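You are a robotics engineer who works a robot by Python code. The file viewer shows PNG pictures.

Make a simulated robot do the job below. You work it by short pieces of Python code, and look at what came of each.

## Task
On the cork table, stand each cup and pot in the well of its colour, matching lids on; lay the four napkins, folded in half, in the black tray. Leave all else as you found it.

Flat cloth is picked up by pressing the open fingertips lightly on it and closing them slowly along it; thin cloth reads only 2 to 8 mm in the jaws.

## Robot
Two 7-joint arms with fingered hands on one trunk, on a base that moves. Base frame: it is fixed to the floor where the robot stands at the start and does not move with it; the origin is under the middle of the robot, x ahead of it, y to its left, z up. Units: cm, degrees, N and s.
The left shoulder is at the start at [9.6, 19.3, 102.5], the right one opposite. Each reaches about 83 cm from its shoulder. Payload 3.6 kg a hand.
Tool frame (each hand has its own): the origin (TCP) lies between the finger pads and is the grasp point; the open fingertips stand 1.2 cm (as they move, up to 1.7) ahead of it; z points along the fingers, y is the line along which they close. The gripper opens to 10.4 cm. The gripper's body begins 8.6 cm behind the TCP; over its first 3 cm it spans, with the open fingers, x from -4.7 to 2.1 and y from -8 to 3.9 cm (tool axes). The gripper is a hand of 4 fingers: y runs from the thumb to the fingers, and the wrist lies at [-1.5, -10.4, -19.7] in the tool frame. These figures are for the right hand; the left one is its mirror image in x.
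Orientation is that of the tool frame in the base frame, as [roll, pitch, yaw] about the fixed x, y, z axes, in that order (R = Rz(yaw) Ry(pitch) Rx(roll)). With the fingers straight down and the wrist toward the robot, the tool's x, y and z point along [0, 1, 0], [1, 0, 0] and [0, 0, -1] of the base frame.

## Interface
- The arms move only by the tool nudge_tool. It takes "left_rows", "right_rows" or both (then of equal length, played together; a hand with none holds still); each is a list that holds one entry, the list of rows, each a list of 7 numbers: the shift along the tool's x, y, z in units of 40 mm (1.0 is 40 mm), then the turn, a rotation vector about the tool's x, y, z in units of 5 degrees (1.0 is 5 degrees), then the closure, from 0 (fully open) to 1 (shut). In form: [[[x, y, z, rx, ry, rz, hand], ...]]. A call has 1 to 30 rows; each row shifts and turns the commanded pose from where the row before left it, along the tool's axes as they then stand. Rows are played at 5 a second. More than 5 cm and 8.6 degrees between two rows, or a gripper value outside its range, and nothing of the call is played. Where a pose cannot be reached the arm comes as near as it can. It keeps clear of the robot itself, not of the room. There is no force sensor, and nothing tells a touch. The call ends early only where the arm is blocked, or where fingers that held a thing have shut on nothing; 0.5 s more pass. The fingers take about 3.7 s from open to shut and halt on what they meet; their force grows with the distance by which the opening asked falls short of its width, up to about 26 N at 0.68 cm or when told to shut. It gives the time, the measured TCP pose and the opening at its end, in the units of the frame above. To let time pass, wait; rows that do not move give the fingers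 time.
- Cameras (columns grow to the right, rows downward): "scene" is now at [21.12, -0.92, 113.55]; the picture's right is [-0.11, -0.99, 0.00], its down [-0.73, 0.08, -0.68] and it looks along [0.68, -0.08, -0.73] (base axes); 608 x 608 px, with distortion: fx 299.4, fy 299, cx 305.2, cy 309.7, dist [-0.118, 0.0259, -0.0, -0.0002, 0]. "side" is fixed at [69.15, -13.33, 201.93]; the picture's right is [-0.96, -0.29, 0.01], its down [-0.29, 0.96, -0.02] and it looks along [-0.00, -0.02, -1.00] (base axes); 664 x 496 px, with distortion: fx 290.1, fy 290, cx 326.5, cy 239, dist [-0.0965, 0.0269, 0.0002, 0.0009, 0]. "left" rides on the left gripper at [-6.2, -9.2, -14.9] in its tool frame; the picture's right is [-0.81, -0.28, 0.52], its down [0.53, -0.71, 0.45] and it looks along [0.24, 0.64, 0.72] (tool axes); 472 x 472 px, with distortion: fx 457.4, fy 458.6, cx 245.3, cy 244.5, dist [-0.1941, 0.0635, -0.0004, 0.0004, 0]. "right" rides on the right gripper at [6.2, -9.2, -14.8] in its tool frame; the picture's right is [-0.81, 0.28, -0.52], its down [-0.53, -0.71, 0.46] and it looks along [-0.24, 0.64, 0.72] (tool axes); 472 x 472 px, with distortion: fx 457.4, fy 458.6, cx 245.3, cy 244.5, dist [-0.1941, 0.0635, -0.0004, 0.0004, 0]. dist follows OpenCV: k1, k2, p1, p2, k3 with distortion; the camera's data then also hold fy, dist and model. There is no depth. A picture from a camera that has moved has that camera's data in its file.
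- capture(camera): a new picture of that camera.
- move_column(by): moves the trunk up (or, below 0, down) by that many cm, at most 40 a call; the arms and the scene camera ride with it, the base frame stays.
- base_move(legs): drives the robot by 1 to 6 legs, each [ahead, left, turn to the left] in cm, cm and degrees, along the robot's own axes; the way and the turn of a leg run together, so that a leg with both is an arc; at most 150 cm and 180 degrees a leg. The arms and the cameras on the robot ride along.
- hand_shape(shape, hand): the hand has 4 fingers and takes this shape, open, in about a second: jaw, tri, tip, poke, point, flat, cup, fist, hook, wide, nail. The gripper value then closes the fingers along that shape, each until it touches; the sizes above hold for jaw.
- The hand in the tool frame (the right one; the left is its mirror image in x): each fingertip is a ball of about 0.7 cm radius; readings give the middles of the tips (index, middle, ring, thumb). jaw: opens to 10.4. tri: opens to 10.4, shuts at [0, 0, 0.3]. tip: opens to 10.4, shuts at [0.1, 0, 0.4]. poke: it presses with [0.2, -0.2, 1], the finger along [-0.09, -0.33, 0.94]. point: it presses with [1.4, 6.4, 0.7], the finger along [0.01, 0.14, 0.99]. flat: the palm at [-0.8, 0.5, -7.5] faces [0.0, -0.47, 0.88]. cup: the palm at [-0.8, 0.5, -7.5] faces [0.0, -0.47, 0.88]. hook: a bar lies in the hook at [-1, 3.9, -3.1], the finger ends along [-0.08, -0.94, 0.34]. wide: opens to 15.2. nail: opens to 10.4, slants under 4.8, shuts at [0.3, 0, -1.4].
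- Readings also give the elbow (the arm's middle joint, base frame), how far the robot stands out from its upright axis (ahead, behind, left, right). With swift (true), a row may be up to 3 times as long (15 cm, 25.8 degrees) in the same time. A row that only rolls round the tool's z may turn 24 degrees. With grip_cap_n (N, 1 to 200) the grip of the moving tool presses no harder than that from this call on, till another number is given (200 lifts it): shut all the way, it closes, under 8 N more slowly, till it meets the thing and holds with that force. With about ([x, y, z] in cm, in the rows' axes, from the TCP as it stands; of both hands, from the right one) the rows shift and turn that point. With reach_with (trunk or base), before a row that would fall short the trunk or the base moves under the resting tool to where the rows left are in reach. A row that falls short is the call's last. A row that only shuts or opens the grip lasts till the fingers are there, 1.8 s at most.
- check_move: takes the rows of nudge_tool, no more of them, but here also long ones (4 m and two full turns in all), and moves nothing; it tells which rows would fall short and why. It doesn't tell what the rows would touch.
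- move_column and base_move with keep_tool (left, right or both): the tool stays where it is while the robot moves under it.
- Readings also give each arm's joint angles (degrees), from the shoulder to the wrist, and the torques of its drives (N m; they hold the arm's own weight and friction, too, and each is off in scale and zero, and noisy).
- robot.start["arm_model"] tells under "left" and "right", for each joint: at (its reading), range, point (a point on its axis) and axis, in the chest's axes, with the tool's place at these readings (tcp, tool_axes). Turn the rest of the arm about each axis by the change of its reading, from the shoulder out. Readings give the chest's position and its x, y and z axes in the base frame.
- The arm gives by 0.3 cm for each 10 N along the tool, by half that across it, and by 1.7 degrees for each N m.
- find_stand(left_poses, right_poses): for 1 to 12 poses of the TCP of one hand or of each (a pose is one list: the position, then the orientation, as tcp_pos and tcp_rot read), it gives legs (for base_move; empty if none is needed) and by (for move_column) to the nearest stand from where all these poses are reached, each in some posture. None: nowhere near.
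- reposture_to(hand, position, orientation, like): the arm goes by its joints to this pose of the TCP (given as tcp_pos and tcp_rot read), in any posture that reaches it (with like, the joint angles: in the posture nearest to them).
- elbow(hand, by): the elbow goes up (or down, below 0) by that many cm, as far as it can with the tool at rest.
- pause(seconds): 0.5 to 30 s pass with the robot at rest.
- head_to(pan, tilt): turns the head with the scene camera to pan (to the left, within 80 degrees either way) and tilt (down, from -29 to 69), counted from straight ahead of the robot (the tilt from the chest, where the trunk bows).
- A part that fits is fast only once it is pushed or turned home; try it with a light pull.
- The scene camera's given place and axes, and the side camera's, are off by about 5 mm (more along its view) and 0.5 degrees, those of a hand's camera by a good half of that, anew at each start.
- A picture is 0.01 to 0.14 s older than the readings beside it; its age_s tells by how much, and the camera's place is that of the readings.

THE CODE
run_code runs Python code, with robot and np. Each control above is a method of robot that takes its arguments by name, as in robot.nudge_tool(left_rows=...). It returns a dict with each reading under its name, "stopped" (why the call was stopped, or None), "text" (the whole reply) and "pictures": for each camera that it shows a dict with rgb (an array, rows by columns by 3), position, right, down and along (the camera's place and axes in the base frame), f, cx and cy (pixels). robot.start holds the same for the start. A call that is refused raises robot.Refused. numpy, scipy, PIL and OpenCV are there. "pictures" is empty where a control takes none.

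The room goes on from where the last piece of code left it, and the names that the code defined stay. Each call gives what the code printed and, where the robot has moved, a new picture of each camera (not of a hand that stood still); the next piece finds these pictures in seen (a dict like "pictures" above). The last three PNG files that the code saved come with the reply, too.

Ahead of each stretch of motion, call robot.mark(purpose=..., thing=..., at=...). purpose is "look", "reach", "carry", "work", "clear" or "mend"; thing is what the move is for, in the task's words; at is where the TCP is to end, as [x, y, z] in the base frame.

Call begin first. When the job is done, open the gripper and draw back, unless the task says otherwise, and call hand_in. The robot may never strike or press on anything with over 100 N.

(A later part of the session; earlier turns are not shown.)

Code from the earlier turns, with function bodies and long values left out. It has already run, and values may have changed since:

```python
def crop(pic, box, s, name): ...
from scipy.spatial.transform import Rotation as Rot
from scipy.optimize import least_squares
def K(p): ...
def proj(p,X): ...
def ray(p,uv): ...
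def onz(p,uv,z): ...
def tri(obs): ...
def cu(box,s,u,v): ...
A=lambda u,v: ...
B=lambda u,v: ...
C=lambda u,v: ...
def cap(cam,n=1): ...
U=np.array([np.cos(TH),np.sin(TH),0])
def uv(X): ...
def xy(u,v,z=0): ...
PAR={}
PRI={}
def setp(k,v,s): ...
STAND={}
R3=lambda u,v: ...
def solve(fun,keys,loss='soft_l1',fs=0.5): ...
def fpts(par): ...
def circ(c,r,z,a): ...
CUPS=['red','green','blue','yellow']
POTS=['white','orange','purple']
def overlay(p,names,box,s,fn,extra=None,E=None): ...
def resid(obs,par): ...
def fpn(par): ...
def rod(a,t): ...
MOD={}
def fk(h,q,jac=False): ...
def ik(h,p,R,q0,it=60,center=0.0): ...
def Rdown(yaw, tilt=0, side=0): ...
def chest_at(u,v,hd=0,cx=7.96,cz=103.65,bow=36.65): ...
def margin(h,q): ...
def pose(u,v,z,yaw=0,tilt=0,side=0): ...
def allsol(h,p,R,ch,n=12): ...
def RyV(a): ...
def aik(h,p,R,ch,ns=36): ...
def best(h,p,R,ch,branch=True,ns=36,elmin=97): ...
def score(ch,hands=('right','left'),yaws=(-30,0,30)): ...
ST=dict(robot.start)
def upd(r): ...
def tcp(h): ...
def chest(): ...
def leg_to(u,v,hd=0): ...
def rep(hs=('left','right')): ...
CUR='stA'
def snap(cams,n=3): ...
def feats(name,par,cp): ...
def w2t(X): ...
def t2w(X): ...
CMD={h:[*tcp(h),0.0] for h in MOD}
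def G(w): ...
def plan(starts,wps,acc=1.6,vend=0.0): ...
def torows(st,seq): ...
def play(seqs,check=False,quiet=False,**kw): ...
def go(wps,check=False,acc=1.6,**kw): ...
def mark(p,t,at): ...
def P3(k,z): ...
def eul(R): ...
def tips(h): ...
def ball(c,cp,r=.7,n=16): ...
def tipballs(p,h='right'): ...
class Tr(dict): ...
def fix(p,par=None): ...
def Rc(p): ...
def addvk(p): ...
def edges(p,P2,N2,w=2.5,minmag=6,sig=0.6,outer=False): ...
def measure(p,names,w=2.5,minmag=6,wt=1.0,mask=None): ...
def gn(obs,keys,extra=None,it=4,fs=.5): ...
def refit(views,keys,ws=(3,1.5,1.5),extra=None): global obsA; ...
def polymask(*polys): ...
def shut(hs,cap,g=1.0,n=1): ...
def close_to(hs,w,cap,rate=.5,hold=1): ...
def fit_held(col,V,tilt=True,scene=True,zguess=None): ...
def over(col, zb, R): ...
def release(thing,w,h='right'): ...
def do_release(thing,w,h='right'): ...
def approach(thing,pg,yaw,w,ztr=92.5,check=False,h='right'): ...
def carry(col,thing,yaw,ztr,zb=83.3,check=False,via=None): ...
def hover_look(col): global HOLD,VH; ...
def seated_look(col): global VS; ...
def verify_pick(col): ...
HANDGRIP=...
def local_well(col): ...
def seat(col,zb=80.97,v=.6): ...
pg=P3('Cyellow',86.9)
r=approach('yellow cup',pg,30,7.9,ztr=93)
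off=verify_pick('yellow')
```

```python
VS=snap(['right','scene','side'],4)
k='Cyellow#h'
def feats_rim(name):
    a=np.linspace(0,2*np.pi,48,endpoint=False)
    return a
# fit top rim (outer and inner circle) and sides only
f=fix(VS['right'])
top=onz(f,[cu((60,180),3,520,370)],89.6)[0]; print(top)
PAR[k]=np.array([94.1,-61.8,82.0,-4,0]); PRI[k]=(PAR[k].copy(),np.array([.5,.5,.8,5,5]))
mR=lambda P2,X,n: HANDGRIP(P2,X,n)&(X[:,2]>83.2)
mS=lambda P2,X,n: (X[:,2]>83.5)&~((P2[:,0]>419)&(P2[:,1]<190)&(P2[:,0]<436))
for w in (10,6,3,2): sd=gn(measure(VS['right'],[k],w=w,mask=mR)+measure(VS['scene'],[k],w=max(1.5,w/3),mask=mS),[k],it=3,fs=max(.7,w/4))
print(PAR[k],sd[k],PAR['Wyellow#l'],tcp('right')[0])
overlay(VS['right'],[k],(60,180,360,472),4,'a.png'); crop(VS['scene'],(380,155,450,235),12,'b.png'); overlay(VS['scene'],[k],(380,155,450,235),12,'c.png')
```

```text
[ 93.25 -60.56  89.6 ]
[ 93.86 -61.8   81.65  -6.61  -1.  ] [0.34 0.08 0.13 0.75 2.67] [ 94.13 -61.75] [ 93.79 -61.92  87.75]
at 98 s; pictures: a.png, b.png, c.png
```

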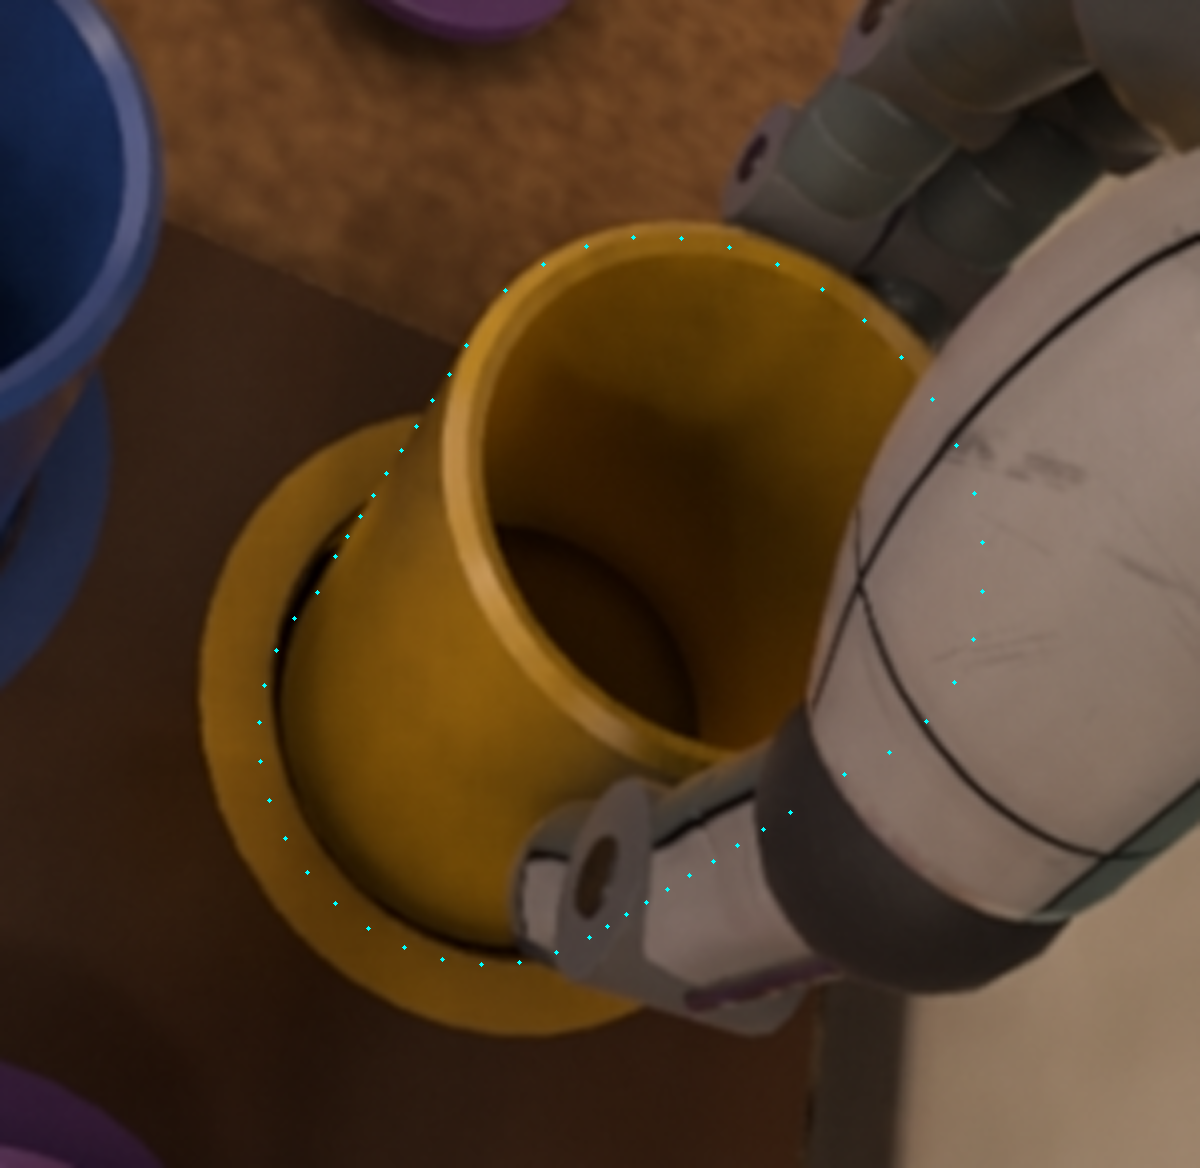

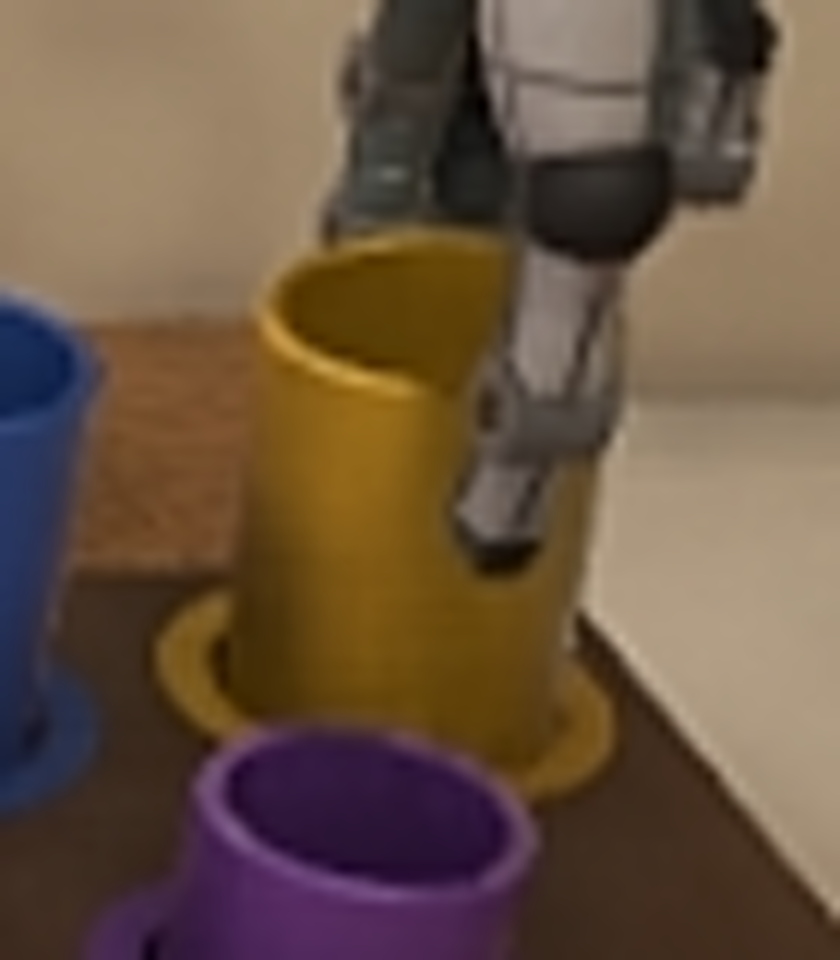

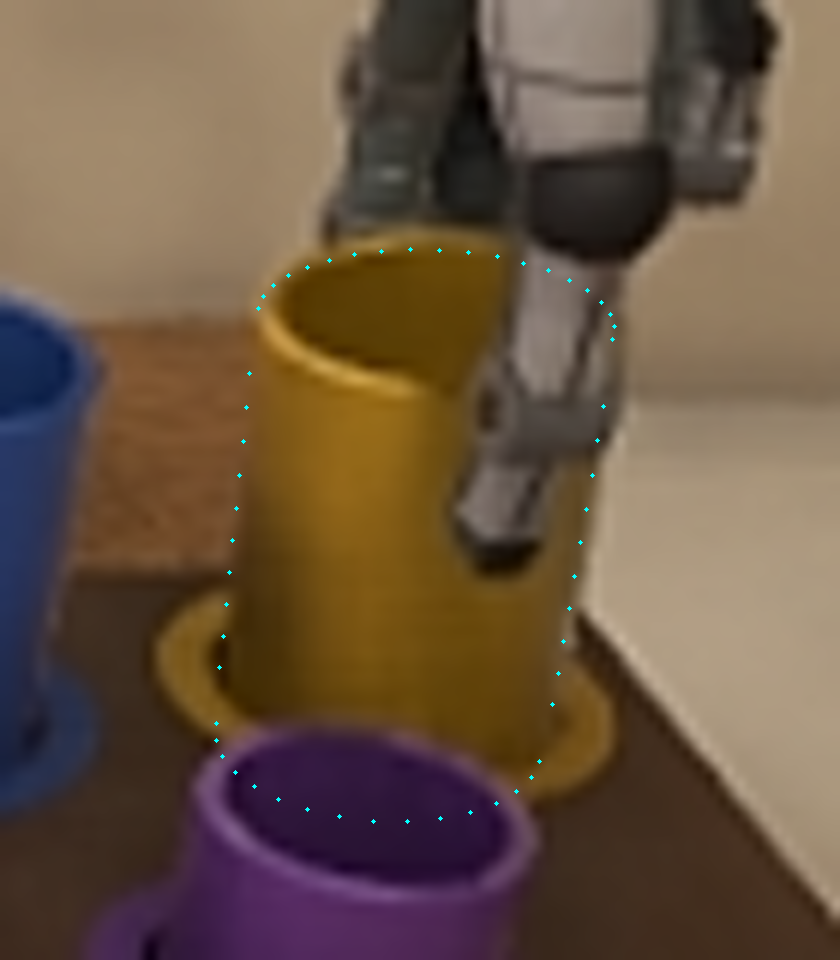

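```python
p0,R0,g0=CMD['right']; cb=w2t(PAR[k][:3]+[0.2,0,.2])
dR=Rot.from_rotvec(np.radians([6.5,0,0])).as_matrix()
p1=cb+dR@(p0-cb)+[0,0.1,1.45]
mark('mend','yellow cup',p1)
go([dict(right=(p0+[0,0.05,.6],None,None),v=.5,b=.2),dict(right=(p1,dR@R0,None),v=.9)])
VH=snap(['right','scene'],4); print(ST['right_gripper_width'],ST['right_fingertips'])
PAR[k]=np.array([94.1,-61.75,83.2,0,0]); PRI[k]=(PAR[k].copy(),np.array([.5,.5,.8,5,5]))
mS=lambda P2,X,n: ~((P2[:,0]>421)&(P2[:,1]<188)&(P2[:,0]<442))
for w in (10,6,3,2): sd=gn(measure(VH['right'],[k],w=w,mask=HANDGRIP)+measure(VH['scene'],[k],w=max(1.5,w/3),mask=mS),[k],it=3,fs=max(.7,w/4))
print(PAR[k],sd[k]); local_well('yellow')
overlay(VH['right'],[k,'Wyellow#l'],(60,180,360,472),4,'a.png'); overlay(VH['scene'],[k,'Wyellow'],(380,155,450,235),12,'c.png')
```

```text
right rows 6 err [ 0.02 -0.02  0.01] [ 0.  0. -0.]
5.31 [[0.87, 3.53, 0.46], [-0.83, 3.36, 0.45], [-2.51, -0.63, -6.21], [-0.04, -3.28, 0.42]]
[ 93.57 -61.58  82.93   3.8    4.99] [0.04 0.03 0.09 0.35 0.89]
local well [ 94.12 -61.79] vs [ 94.   -61.74] [0.02 0.02]
at 100 s; pictures: scene, right, side, a.png, c.png
```

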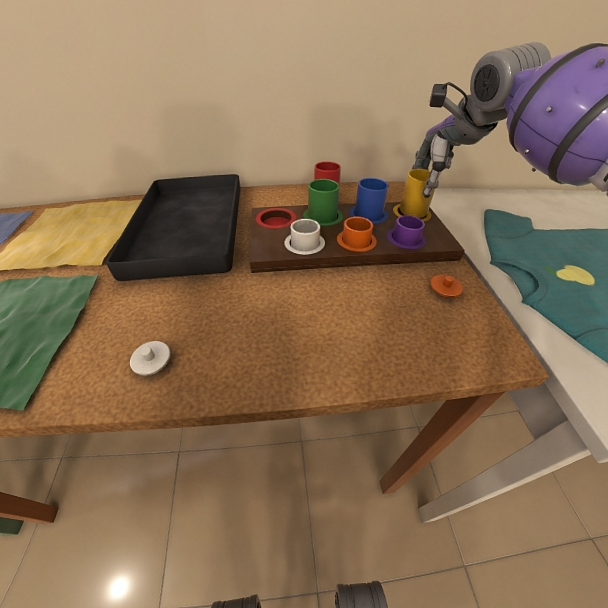

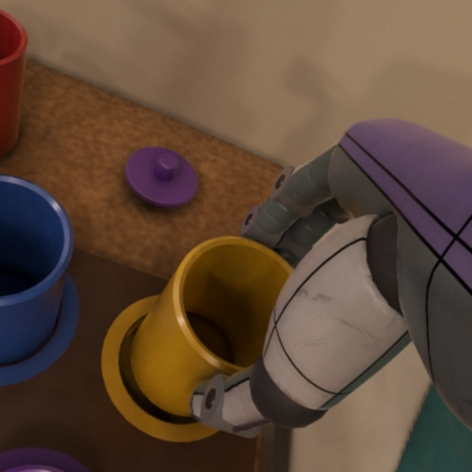

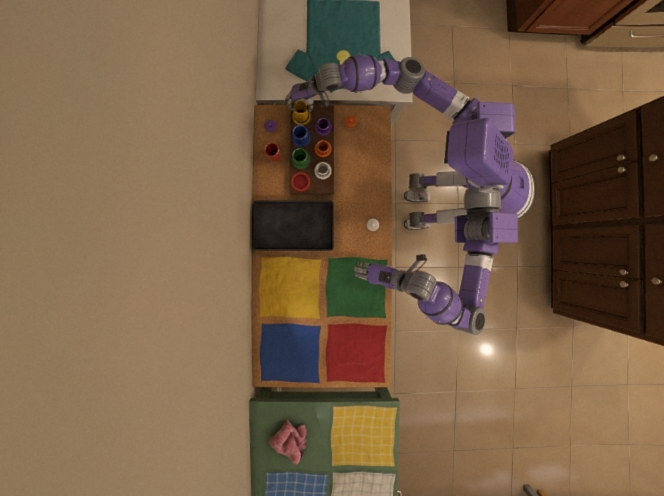

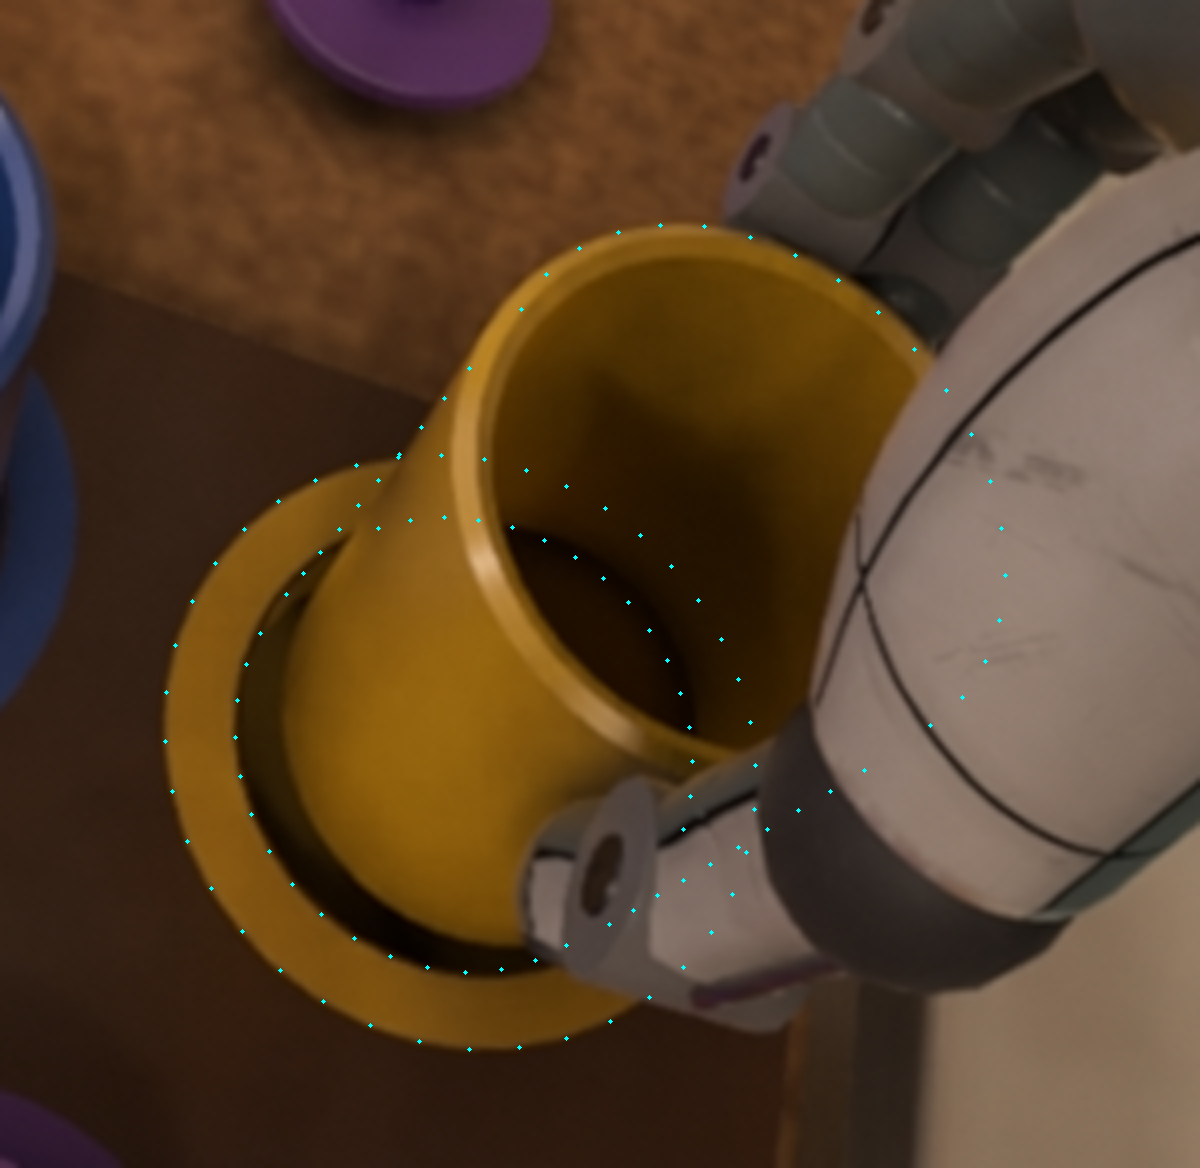

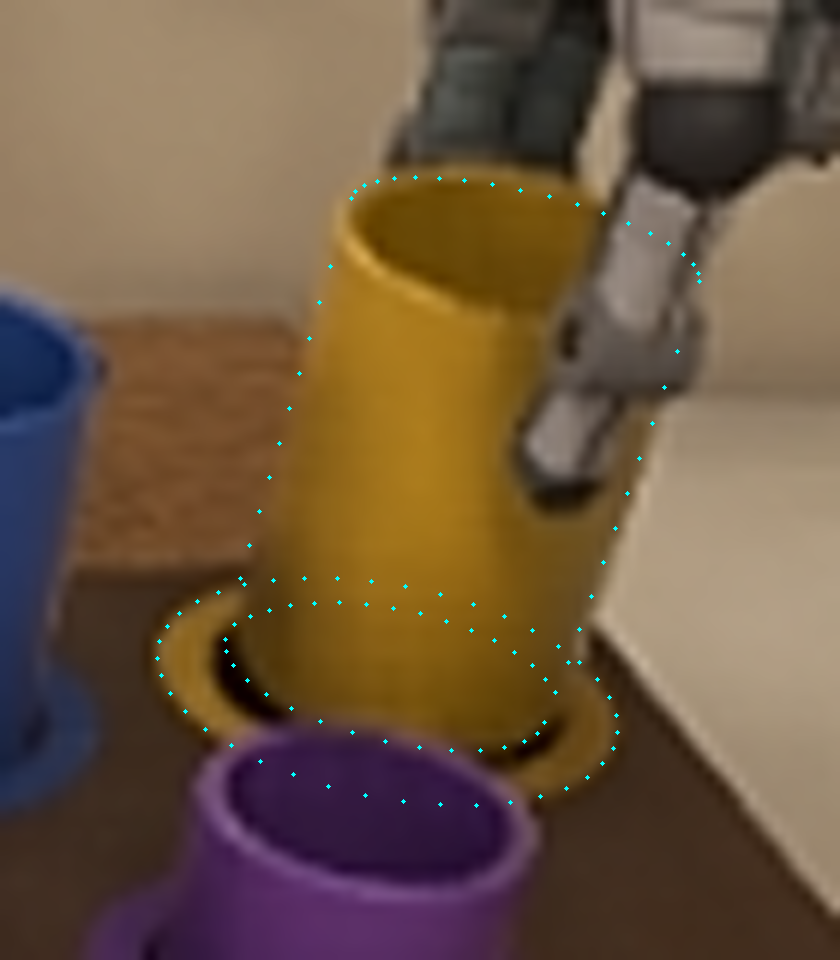

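```python
H4=lambda u,v: cu((60,180),4,u,v); S12=lambda u,v: cu((380,155),12,u,v)
def cyl(c,r,z,n=720):
    X=circ((0,0),r,z,np.linspace(0,2*np.pi,n)); return X@Rot.from_rotvec(np.radians([c[3],c[4],0])).as_matrix().T+c[:3]
def dcurve(P,pts_):
    out=[]
    for q in pts_:
        i=np.linalg.norm(P[:-1]-q,axis=1).argmin(); t=P[i+1]-P[i]; t/=np.linalg.norm(t); out.append(np.cross(t,np.array(q)-P[i]))
    return out
fr_,fs_=fix(VH['right']),fix(VH['scene'])
def fc(c):
    return np.r_[dcurve(proj(fr_,cyl(c,2.8,.05)),[H4(*q) for q in[(286,720),(296,645),(308,805),(360,880),(430,928),(500,945)]]),
      dcurve(proj(fr_,cyl(c,2.82,7.63)),[H4(*q) for q in[(520,300),(452,450),(470,575),(520,665),(590,738),(660,224),(790,247),(900,322)]]),
      dcurve(proj(fs_,cyl(c,2.82,7.63)),[S12(*q) for q in[(335,215),(380,178),(470,165),(570,178),(400,290),(480,315)]]),
      dcurve(proj(fs_,cyl(c,2.8,.05)),[S12(*q) for q in[(243,665),(280,712),(480,752),(545,735)]])]
s=least_squares(fc,[94.1,-61.75,83.2,0,0]); print(s.x,s.fun)
PAR[k]=s.x.copy(); PRI[k]=(s.x.copy(),np.array([.2,.2,.2,2,2]))
for w in (2,1.5): sd=gn(measure(VH['right'],[k],w=w,mask=HANDGRIP)+measure(VH['scene'],[k],w=1.2,mask=mS),[k],it=3,fs=.7)
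print(PAR[k],sd[k],PAR['Wyellow#l'])
overlay(VH['right'],[k],(60,180,360,472),4,'a.png',extra=cyl(PAR[k],2.55,7.68,60)); overlay(VH['scene'],[k],(380,155,450,235),12,'c.png')
```

```text
[ 94.28 -61.98  83.03   0.02  -3.86] [ 0.04  0.22 -0.4  -0.09  0.44  0.57 -1.24 -0.34  0.1   0.11  0.84  1.83  1.12  0.07  0.8  -0.28 -0.39 -0.25  0.72  0.25  0.86  1.37  0.58  0.79]
[ 94.26 -61.93  82.95   0.1   -2.47] [0.04 0.02 0.1  0.28 0.71] [ 94.12 -61.79]
at 100 s; pictures: a.png, c.png
```

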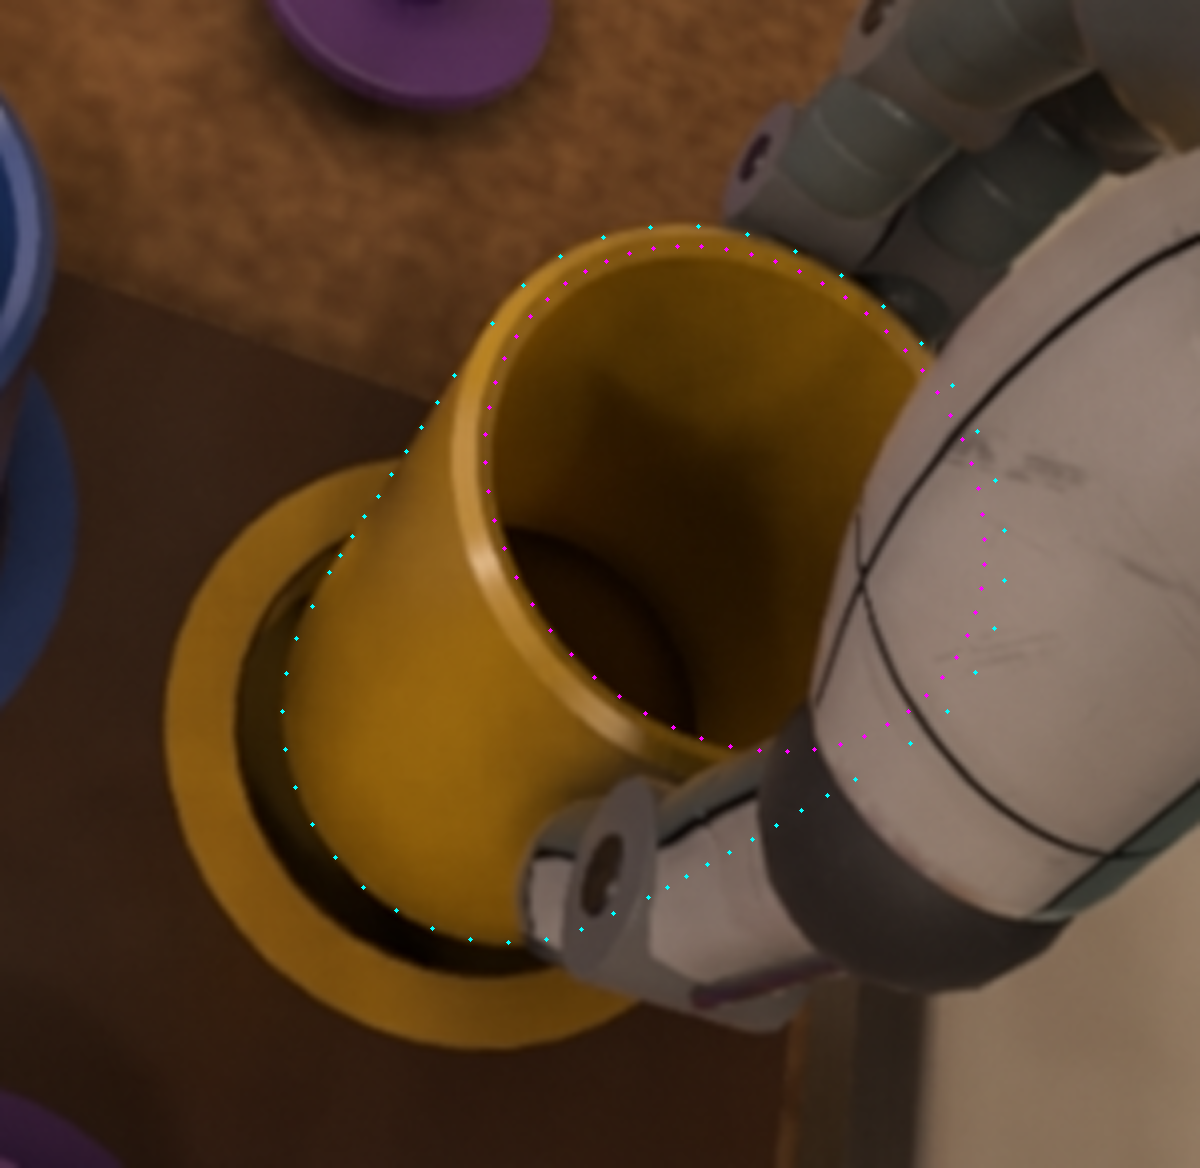

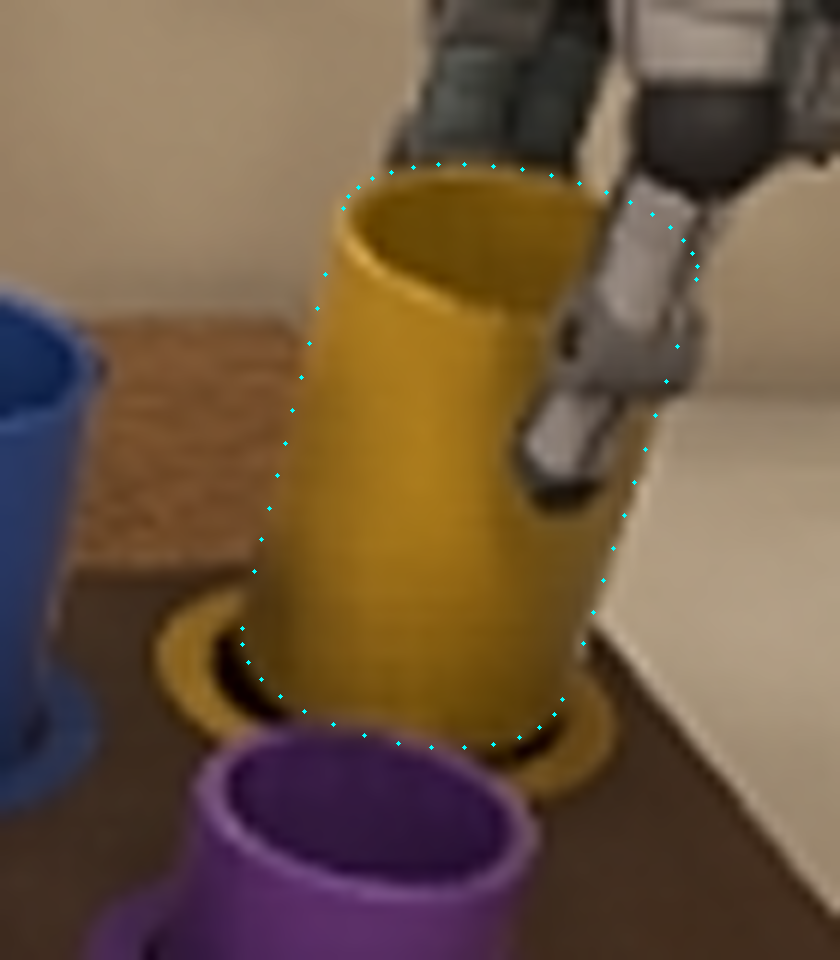

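```python
p0,R0,g0=CMD['right']; cb=w2t(PAR[k][:3]); dR=Rot.from_rotvec(np.radians([0,2.8,0])).as_matrix()
p1=cb+dR@(p0-cb)+[-.2,.2,0]
mark('carry','yellow cup',p1-[0,0,1.95])
s1=plan({'right':tuple(CMD['right'])},[dict(right=(p1,dR@R0,None),v=.6)])['right']
s2=[(p1-[0,0,d],dR@R0,g0) for d in (0.1,.35,.7,1.1,1.5,1.8,1.97)]
play({'right':s1+s2})
VS=snap(['right','scene'],2); print(ST['right_gripper_width'],ST['right_fingertips'])
PAR[k]=np.array([94.06,-61.74,81.0,0,0])
overlay(VS['right'],[k],(60,180,360,472),3,'a.png',extra=cyl(PAR[k],2.5,7.68,60)); overlay(VS['scene'],[k],(340,155,450,255),9,'c.png')
```

```text
right rows 10 err [-0.01 -0.01  0.19] [ 0.  -0.1 -0. ]
5.28 [[0.82, 3.54, 0.46], [-0.91, 3.47, 0.44], [-2.51, -0.63, -6.21], [0.0, -3.27, 0.3]]
at 102 s; pictures: scene, right, side, a.png, c.png
```

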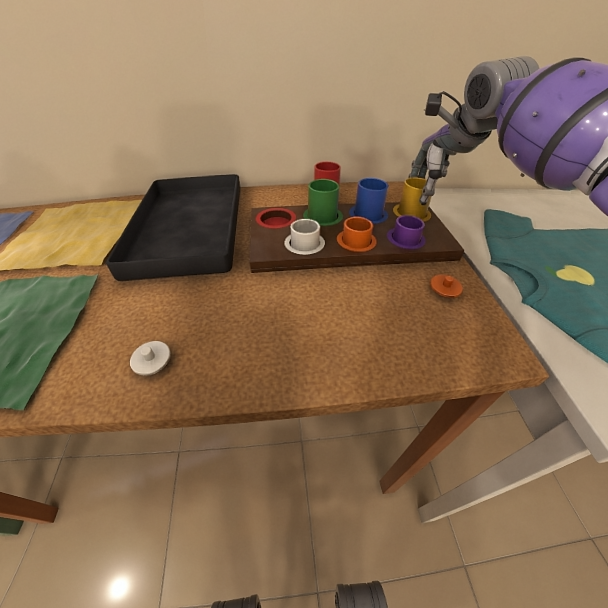

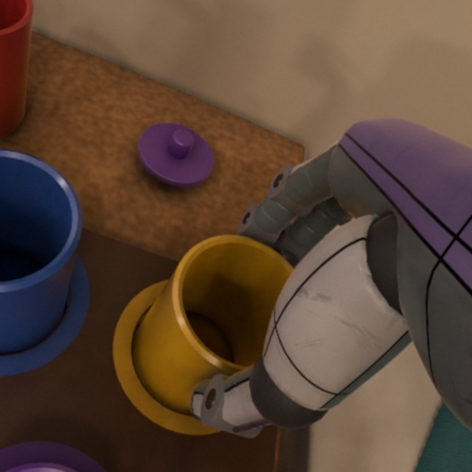

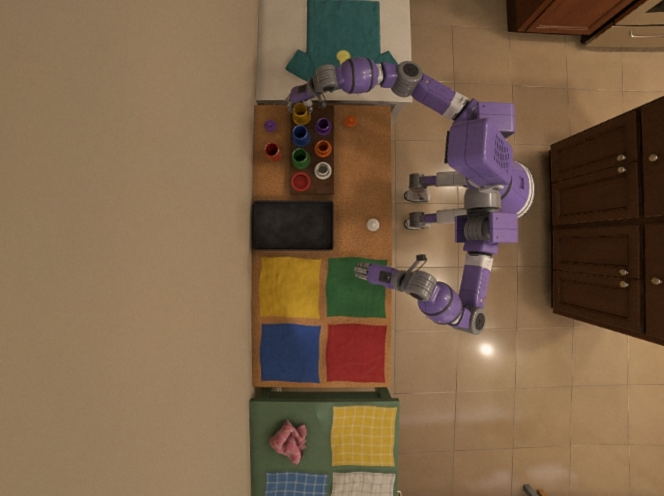

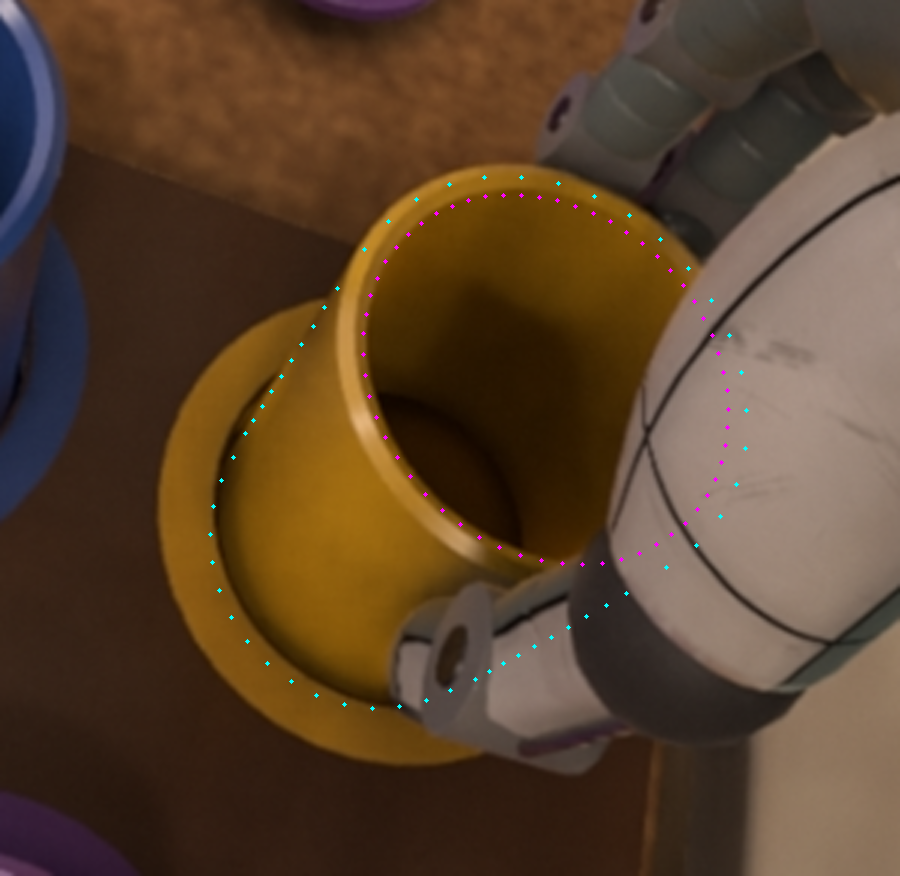

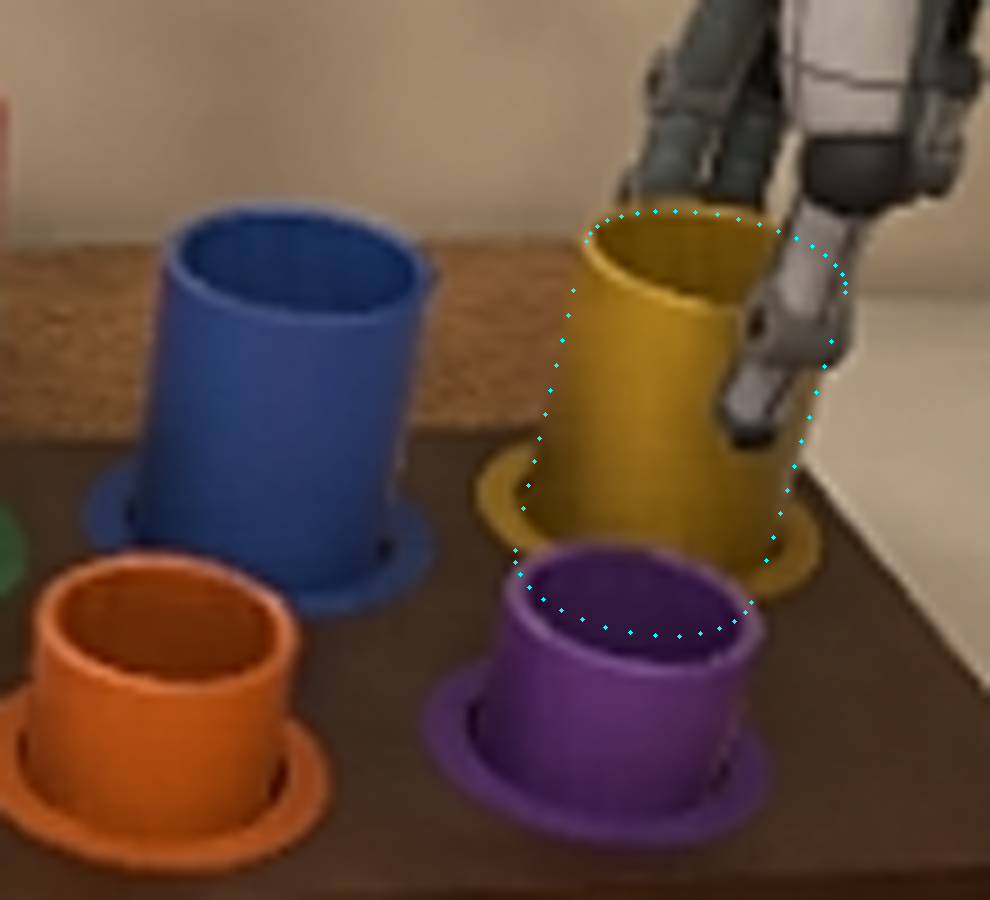

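```python
do_release('yellow cup',7.4)
p0,R0,g0=CMD['right']; pr=P3('Cred',94)-14*U
mark('reach','red cup',P3('Cred',86.9))
go([dict(right=(p0+[0,0,7],None,None),v=2.5,b=2.5),dict(right=(pr,Rdown(20),G(7.9)),v=3.5)])
VPRE=snap(['scene'],2)
def rebase(name,b0):
    global CUR
    x0,y0,h0=b0; x1,y1,h1=ST['robot x, y, heading']
    old=CUR; CUR=name; STAND[name]=[x1,y1,h1]; setp(name,PAR[old].copy(),[.3,.3,.25])
    for h in MOD: CMD[h]=[*tcp(h),CMD[h][2]]
b0=ST['robot x, y, heading']
upd(robot.base_move(legs=[[14,0,0]])); rebase('stB',b0); rep()
VB=snap(['scene','right','side'],4)
for n in CUPS+POTS:
    if n!='red': PAR['C'+n+'#w']=np.r_[PAR['W'+n],81.05]
overlay(VB['scene'],['C'+n+'#w' for n in CUPS+POTS if n!='red']+['Cred']+['W'+n for n in CUPS+POTS],(200,150,500,360),4,'a.png')
overlay(VB['right'],['Cred','Wred','Cgreen#w'],(0,100,400,472),2,'b.png')
```

```text
right rows 10 err [0.07 0.   0.03] [-0.1  0.2 -0.1]
t 107.8 stopped None base [ 10.33 -56.99] -0.5 chest [34.29, -49.17, 103.65]
left [ 58.22 -24.22 100.  ] yaw -10.0 zaxis [0.0, -0.0, -1.0] w 10.37 q [145.5, 81.6, -76.0, 115.3, 91.0, -84.7, 25.4]
right [ 83.22 -70.69  93.96] yaw 19.7 zaxis [0.001, -0.002, -1.0] w 8.13 q [131.2, 26.1, -74.5, 58.5, 76.5, -70.8, 12.2]
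at 108 s; pictures: scene, right, left, side, a.png, b.png
```

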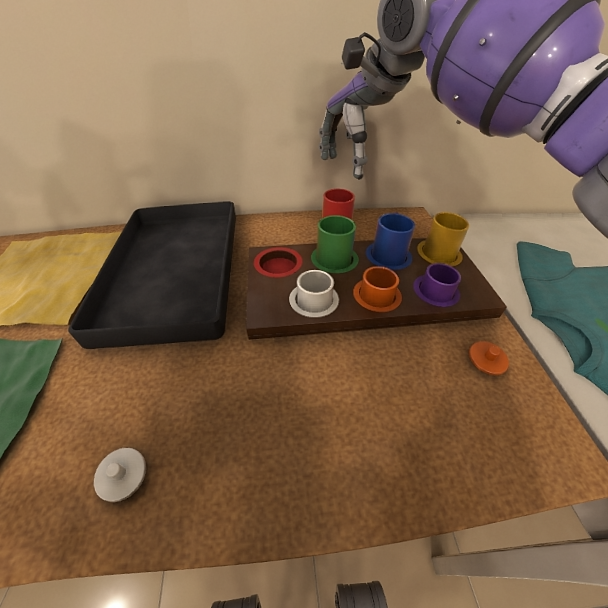

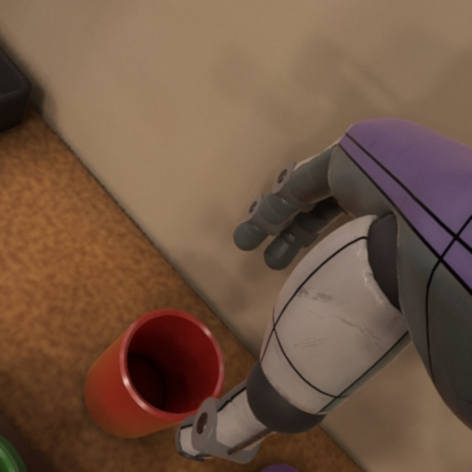

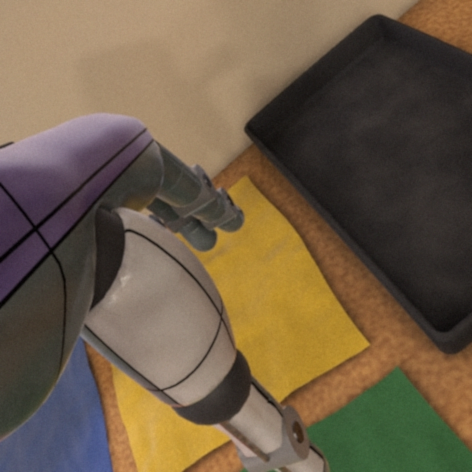

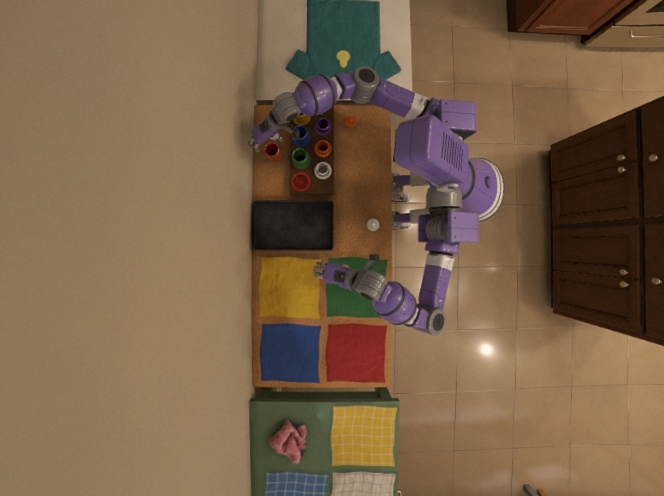

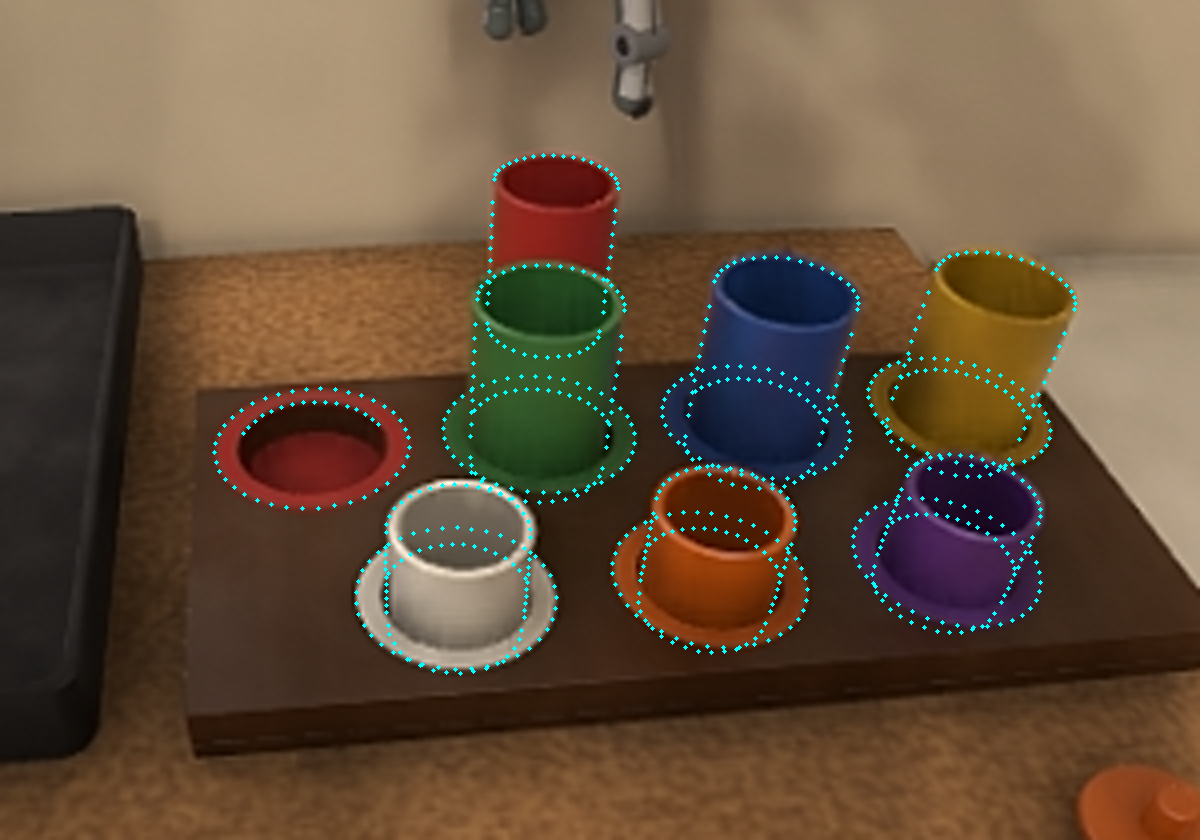

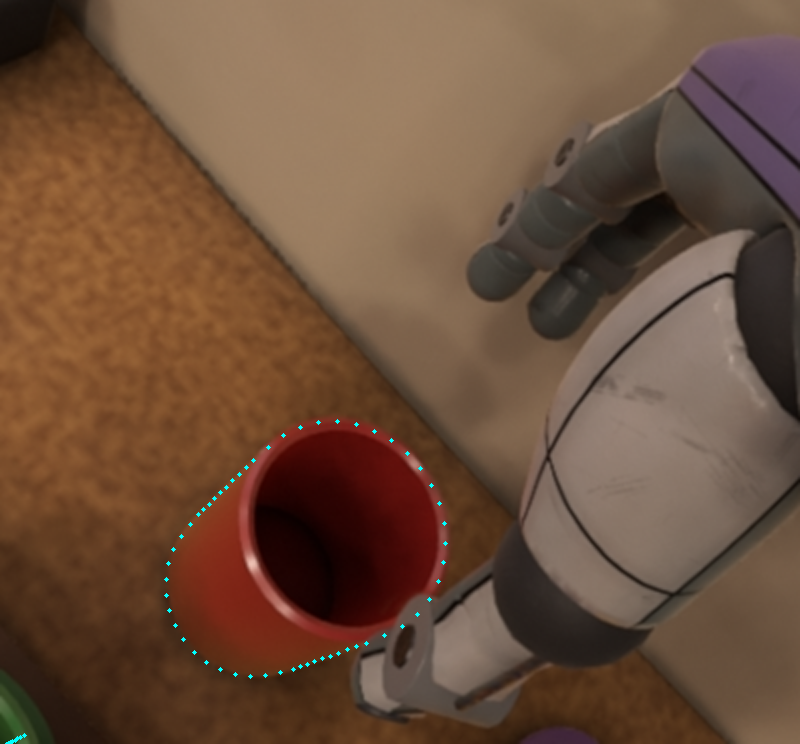

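```python
def lowmask(P2,X,n): 
    if n[0]=='W' and n!='Wred':
        return ((X[:,:2]-PAR[n])@U[:2]<-.5)
    return np.ones(len(P2),bool)
sd=refit([(VB['scene'],['Wred','Wwhite','Worange','Wpurple'],lowmask),(VB['right'],['Cred'],lambda P2,X,n:P2[:,1]<398)],['stB','Cred'],ws=(2,1.5))
print(PAR['stB'],PAR['Cred'])
pg=P3('Cred',86.9); mark('reach','red cup',pg)
r=go([dict(right=(pg+[0,0,3.5],Rdown(20),None),v=2,b=1),dict(right=(pg,None,None),v=1.3)])
off=verify_pick('red')
assert r['stopped'] is None and np.abs(off).max()<.25
close_to(['right'],4.75,4,hold=2)
assert ST['right_gripper_width']>4.9
HOLD=np.array([0.04,.13,6.53])
carry('red','red cup',15,96.3)
hover_look('red'); local_well('red')
```

```text
res 0.18 0.11 141
[0.02 0.03 0.04] [100.18 -42.78]
right rows 5 err [0.04 0.01 0.03] [-0.1 -0.1 -0.3]
moved by [-0.03 -0.01] offset in tool [ 0.02 -0.07]
right t 112.6 width 5.22 [[0.87, 3.37, 0.36], [-0.9, 3.35, 0.44], [-2.46, -0.59, -6.31], [-0.04, -3.34, 0.31]]
right rows 14 err [0.02 0.   0.02] [-0.1  0.1 -0.2]
5.22 [[0.87, 3.37, 0.36], [-0.9, 3.35, 0.44], [-2.46, -0.59, -6.31], [-0.04, -3.34, 0.31]]
held [ 85.78 -34.87  83.39   0.54   0.39] sd [0.04 0.02 0.12 0.35 0.89] tool offset [0.01 0.08 6.46]
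well [ 85.79 -34.82]
local well [ 85.82 -34.79] vs [ 85.79 -34.82] [0.02 0.01]
at 116 s; pictures: scene, right, side, c.png, a.png, b.png
```

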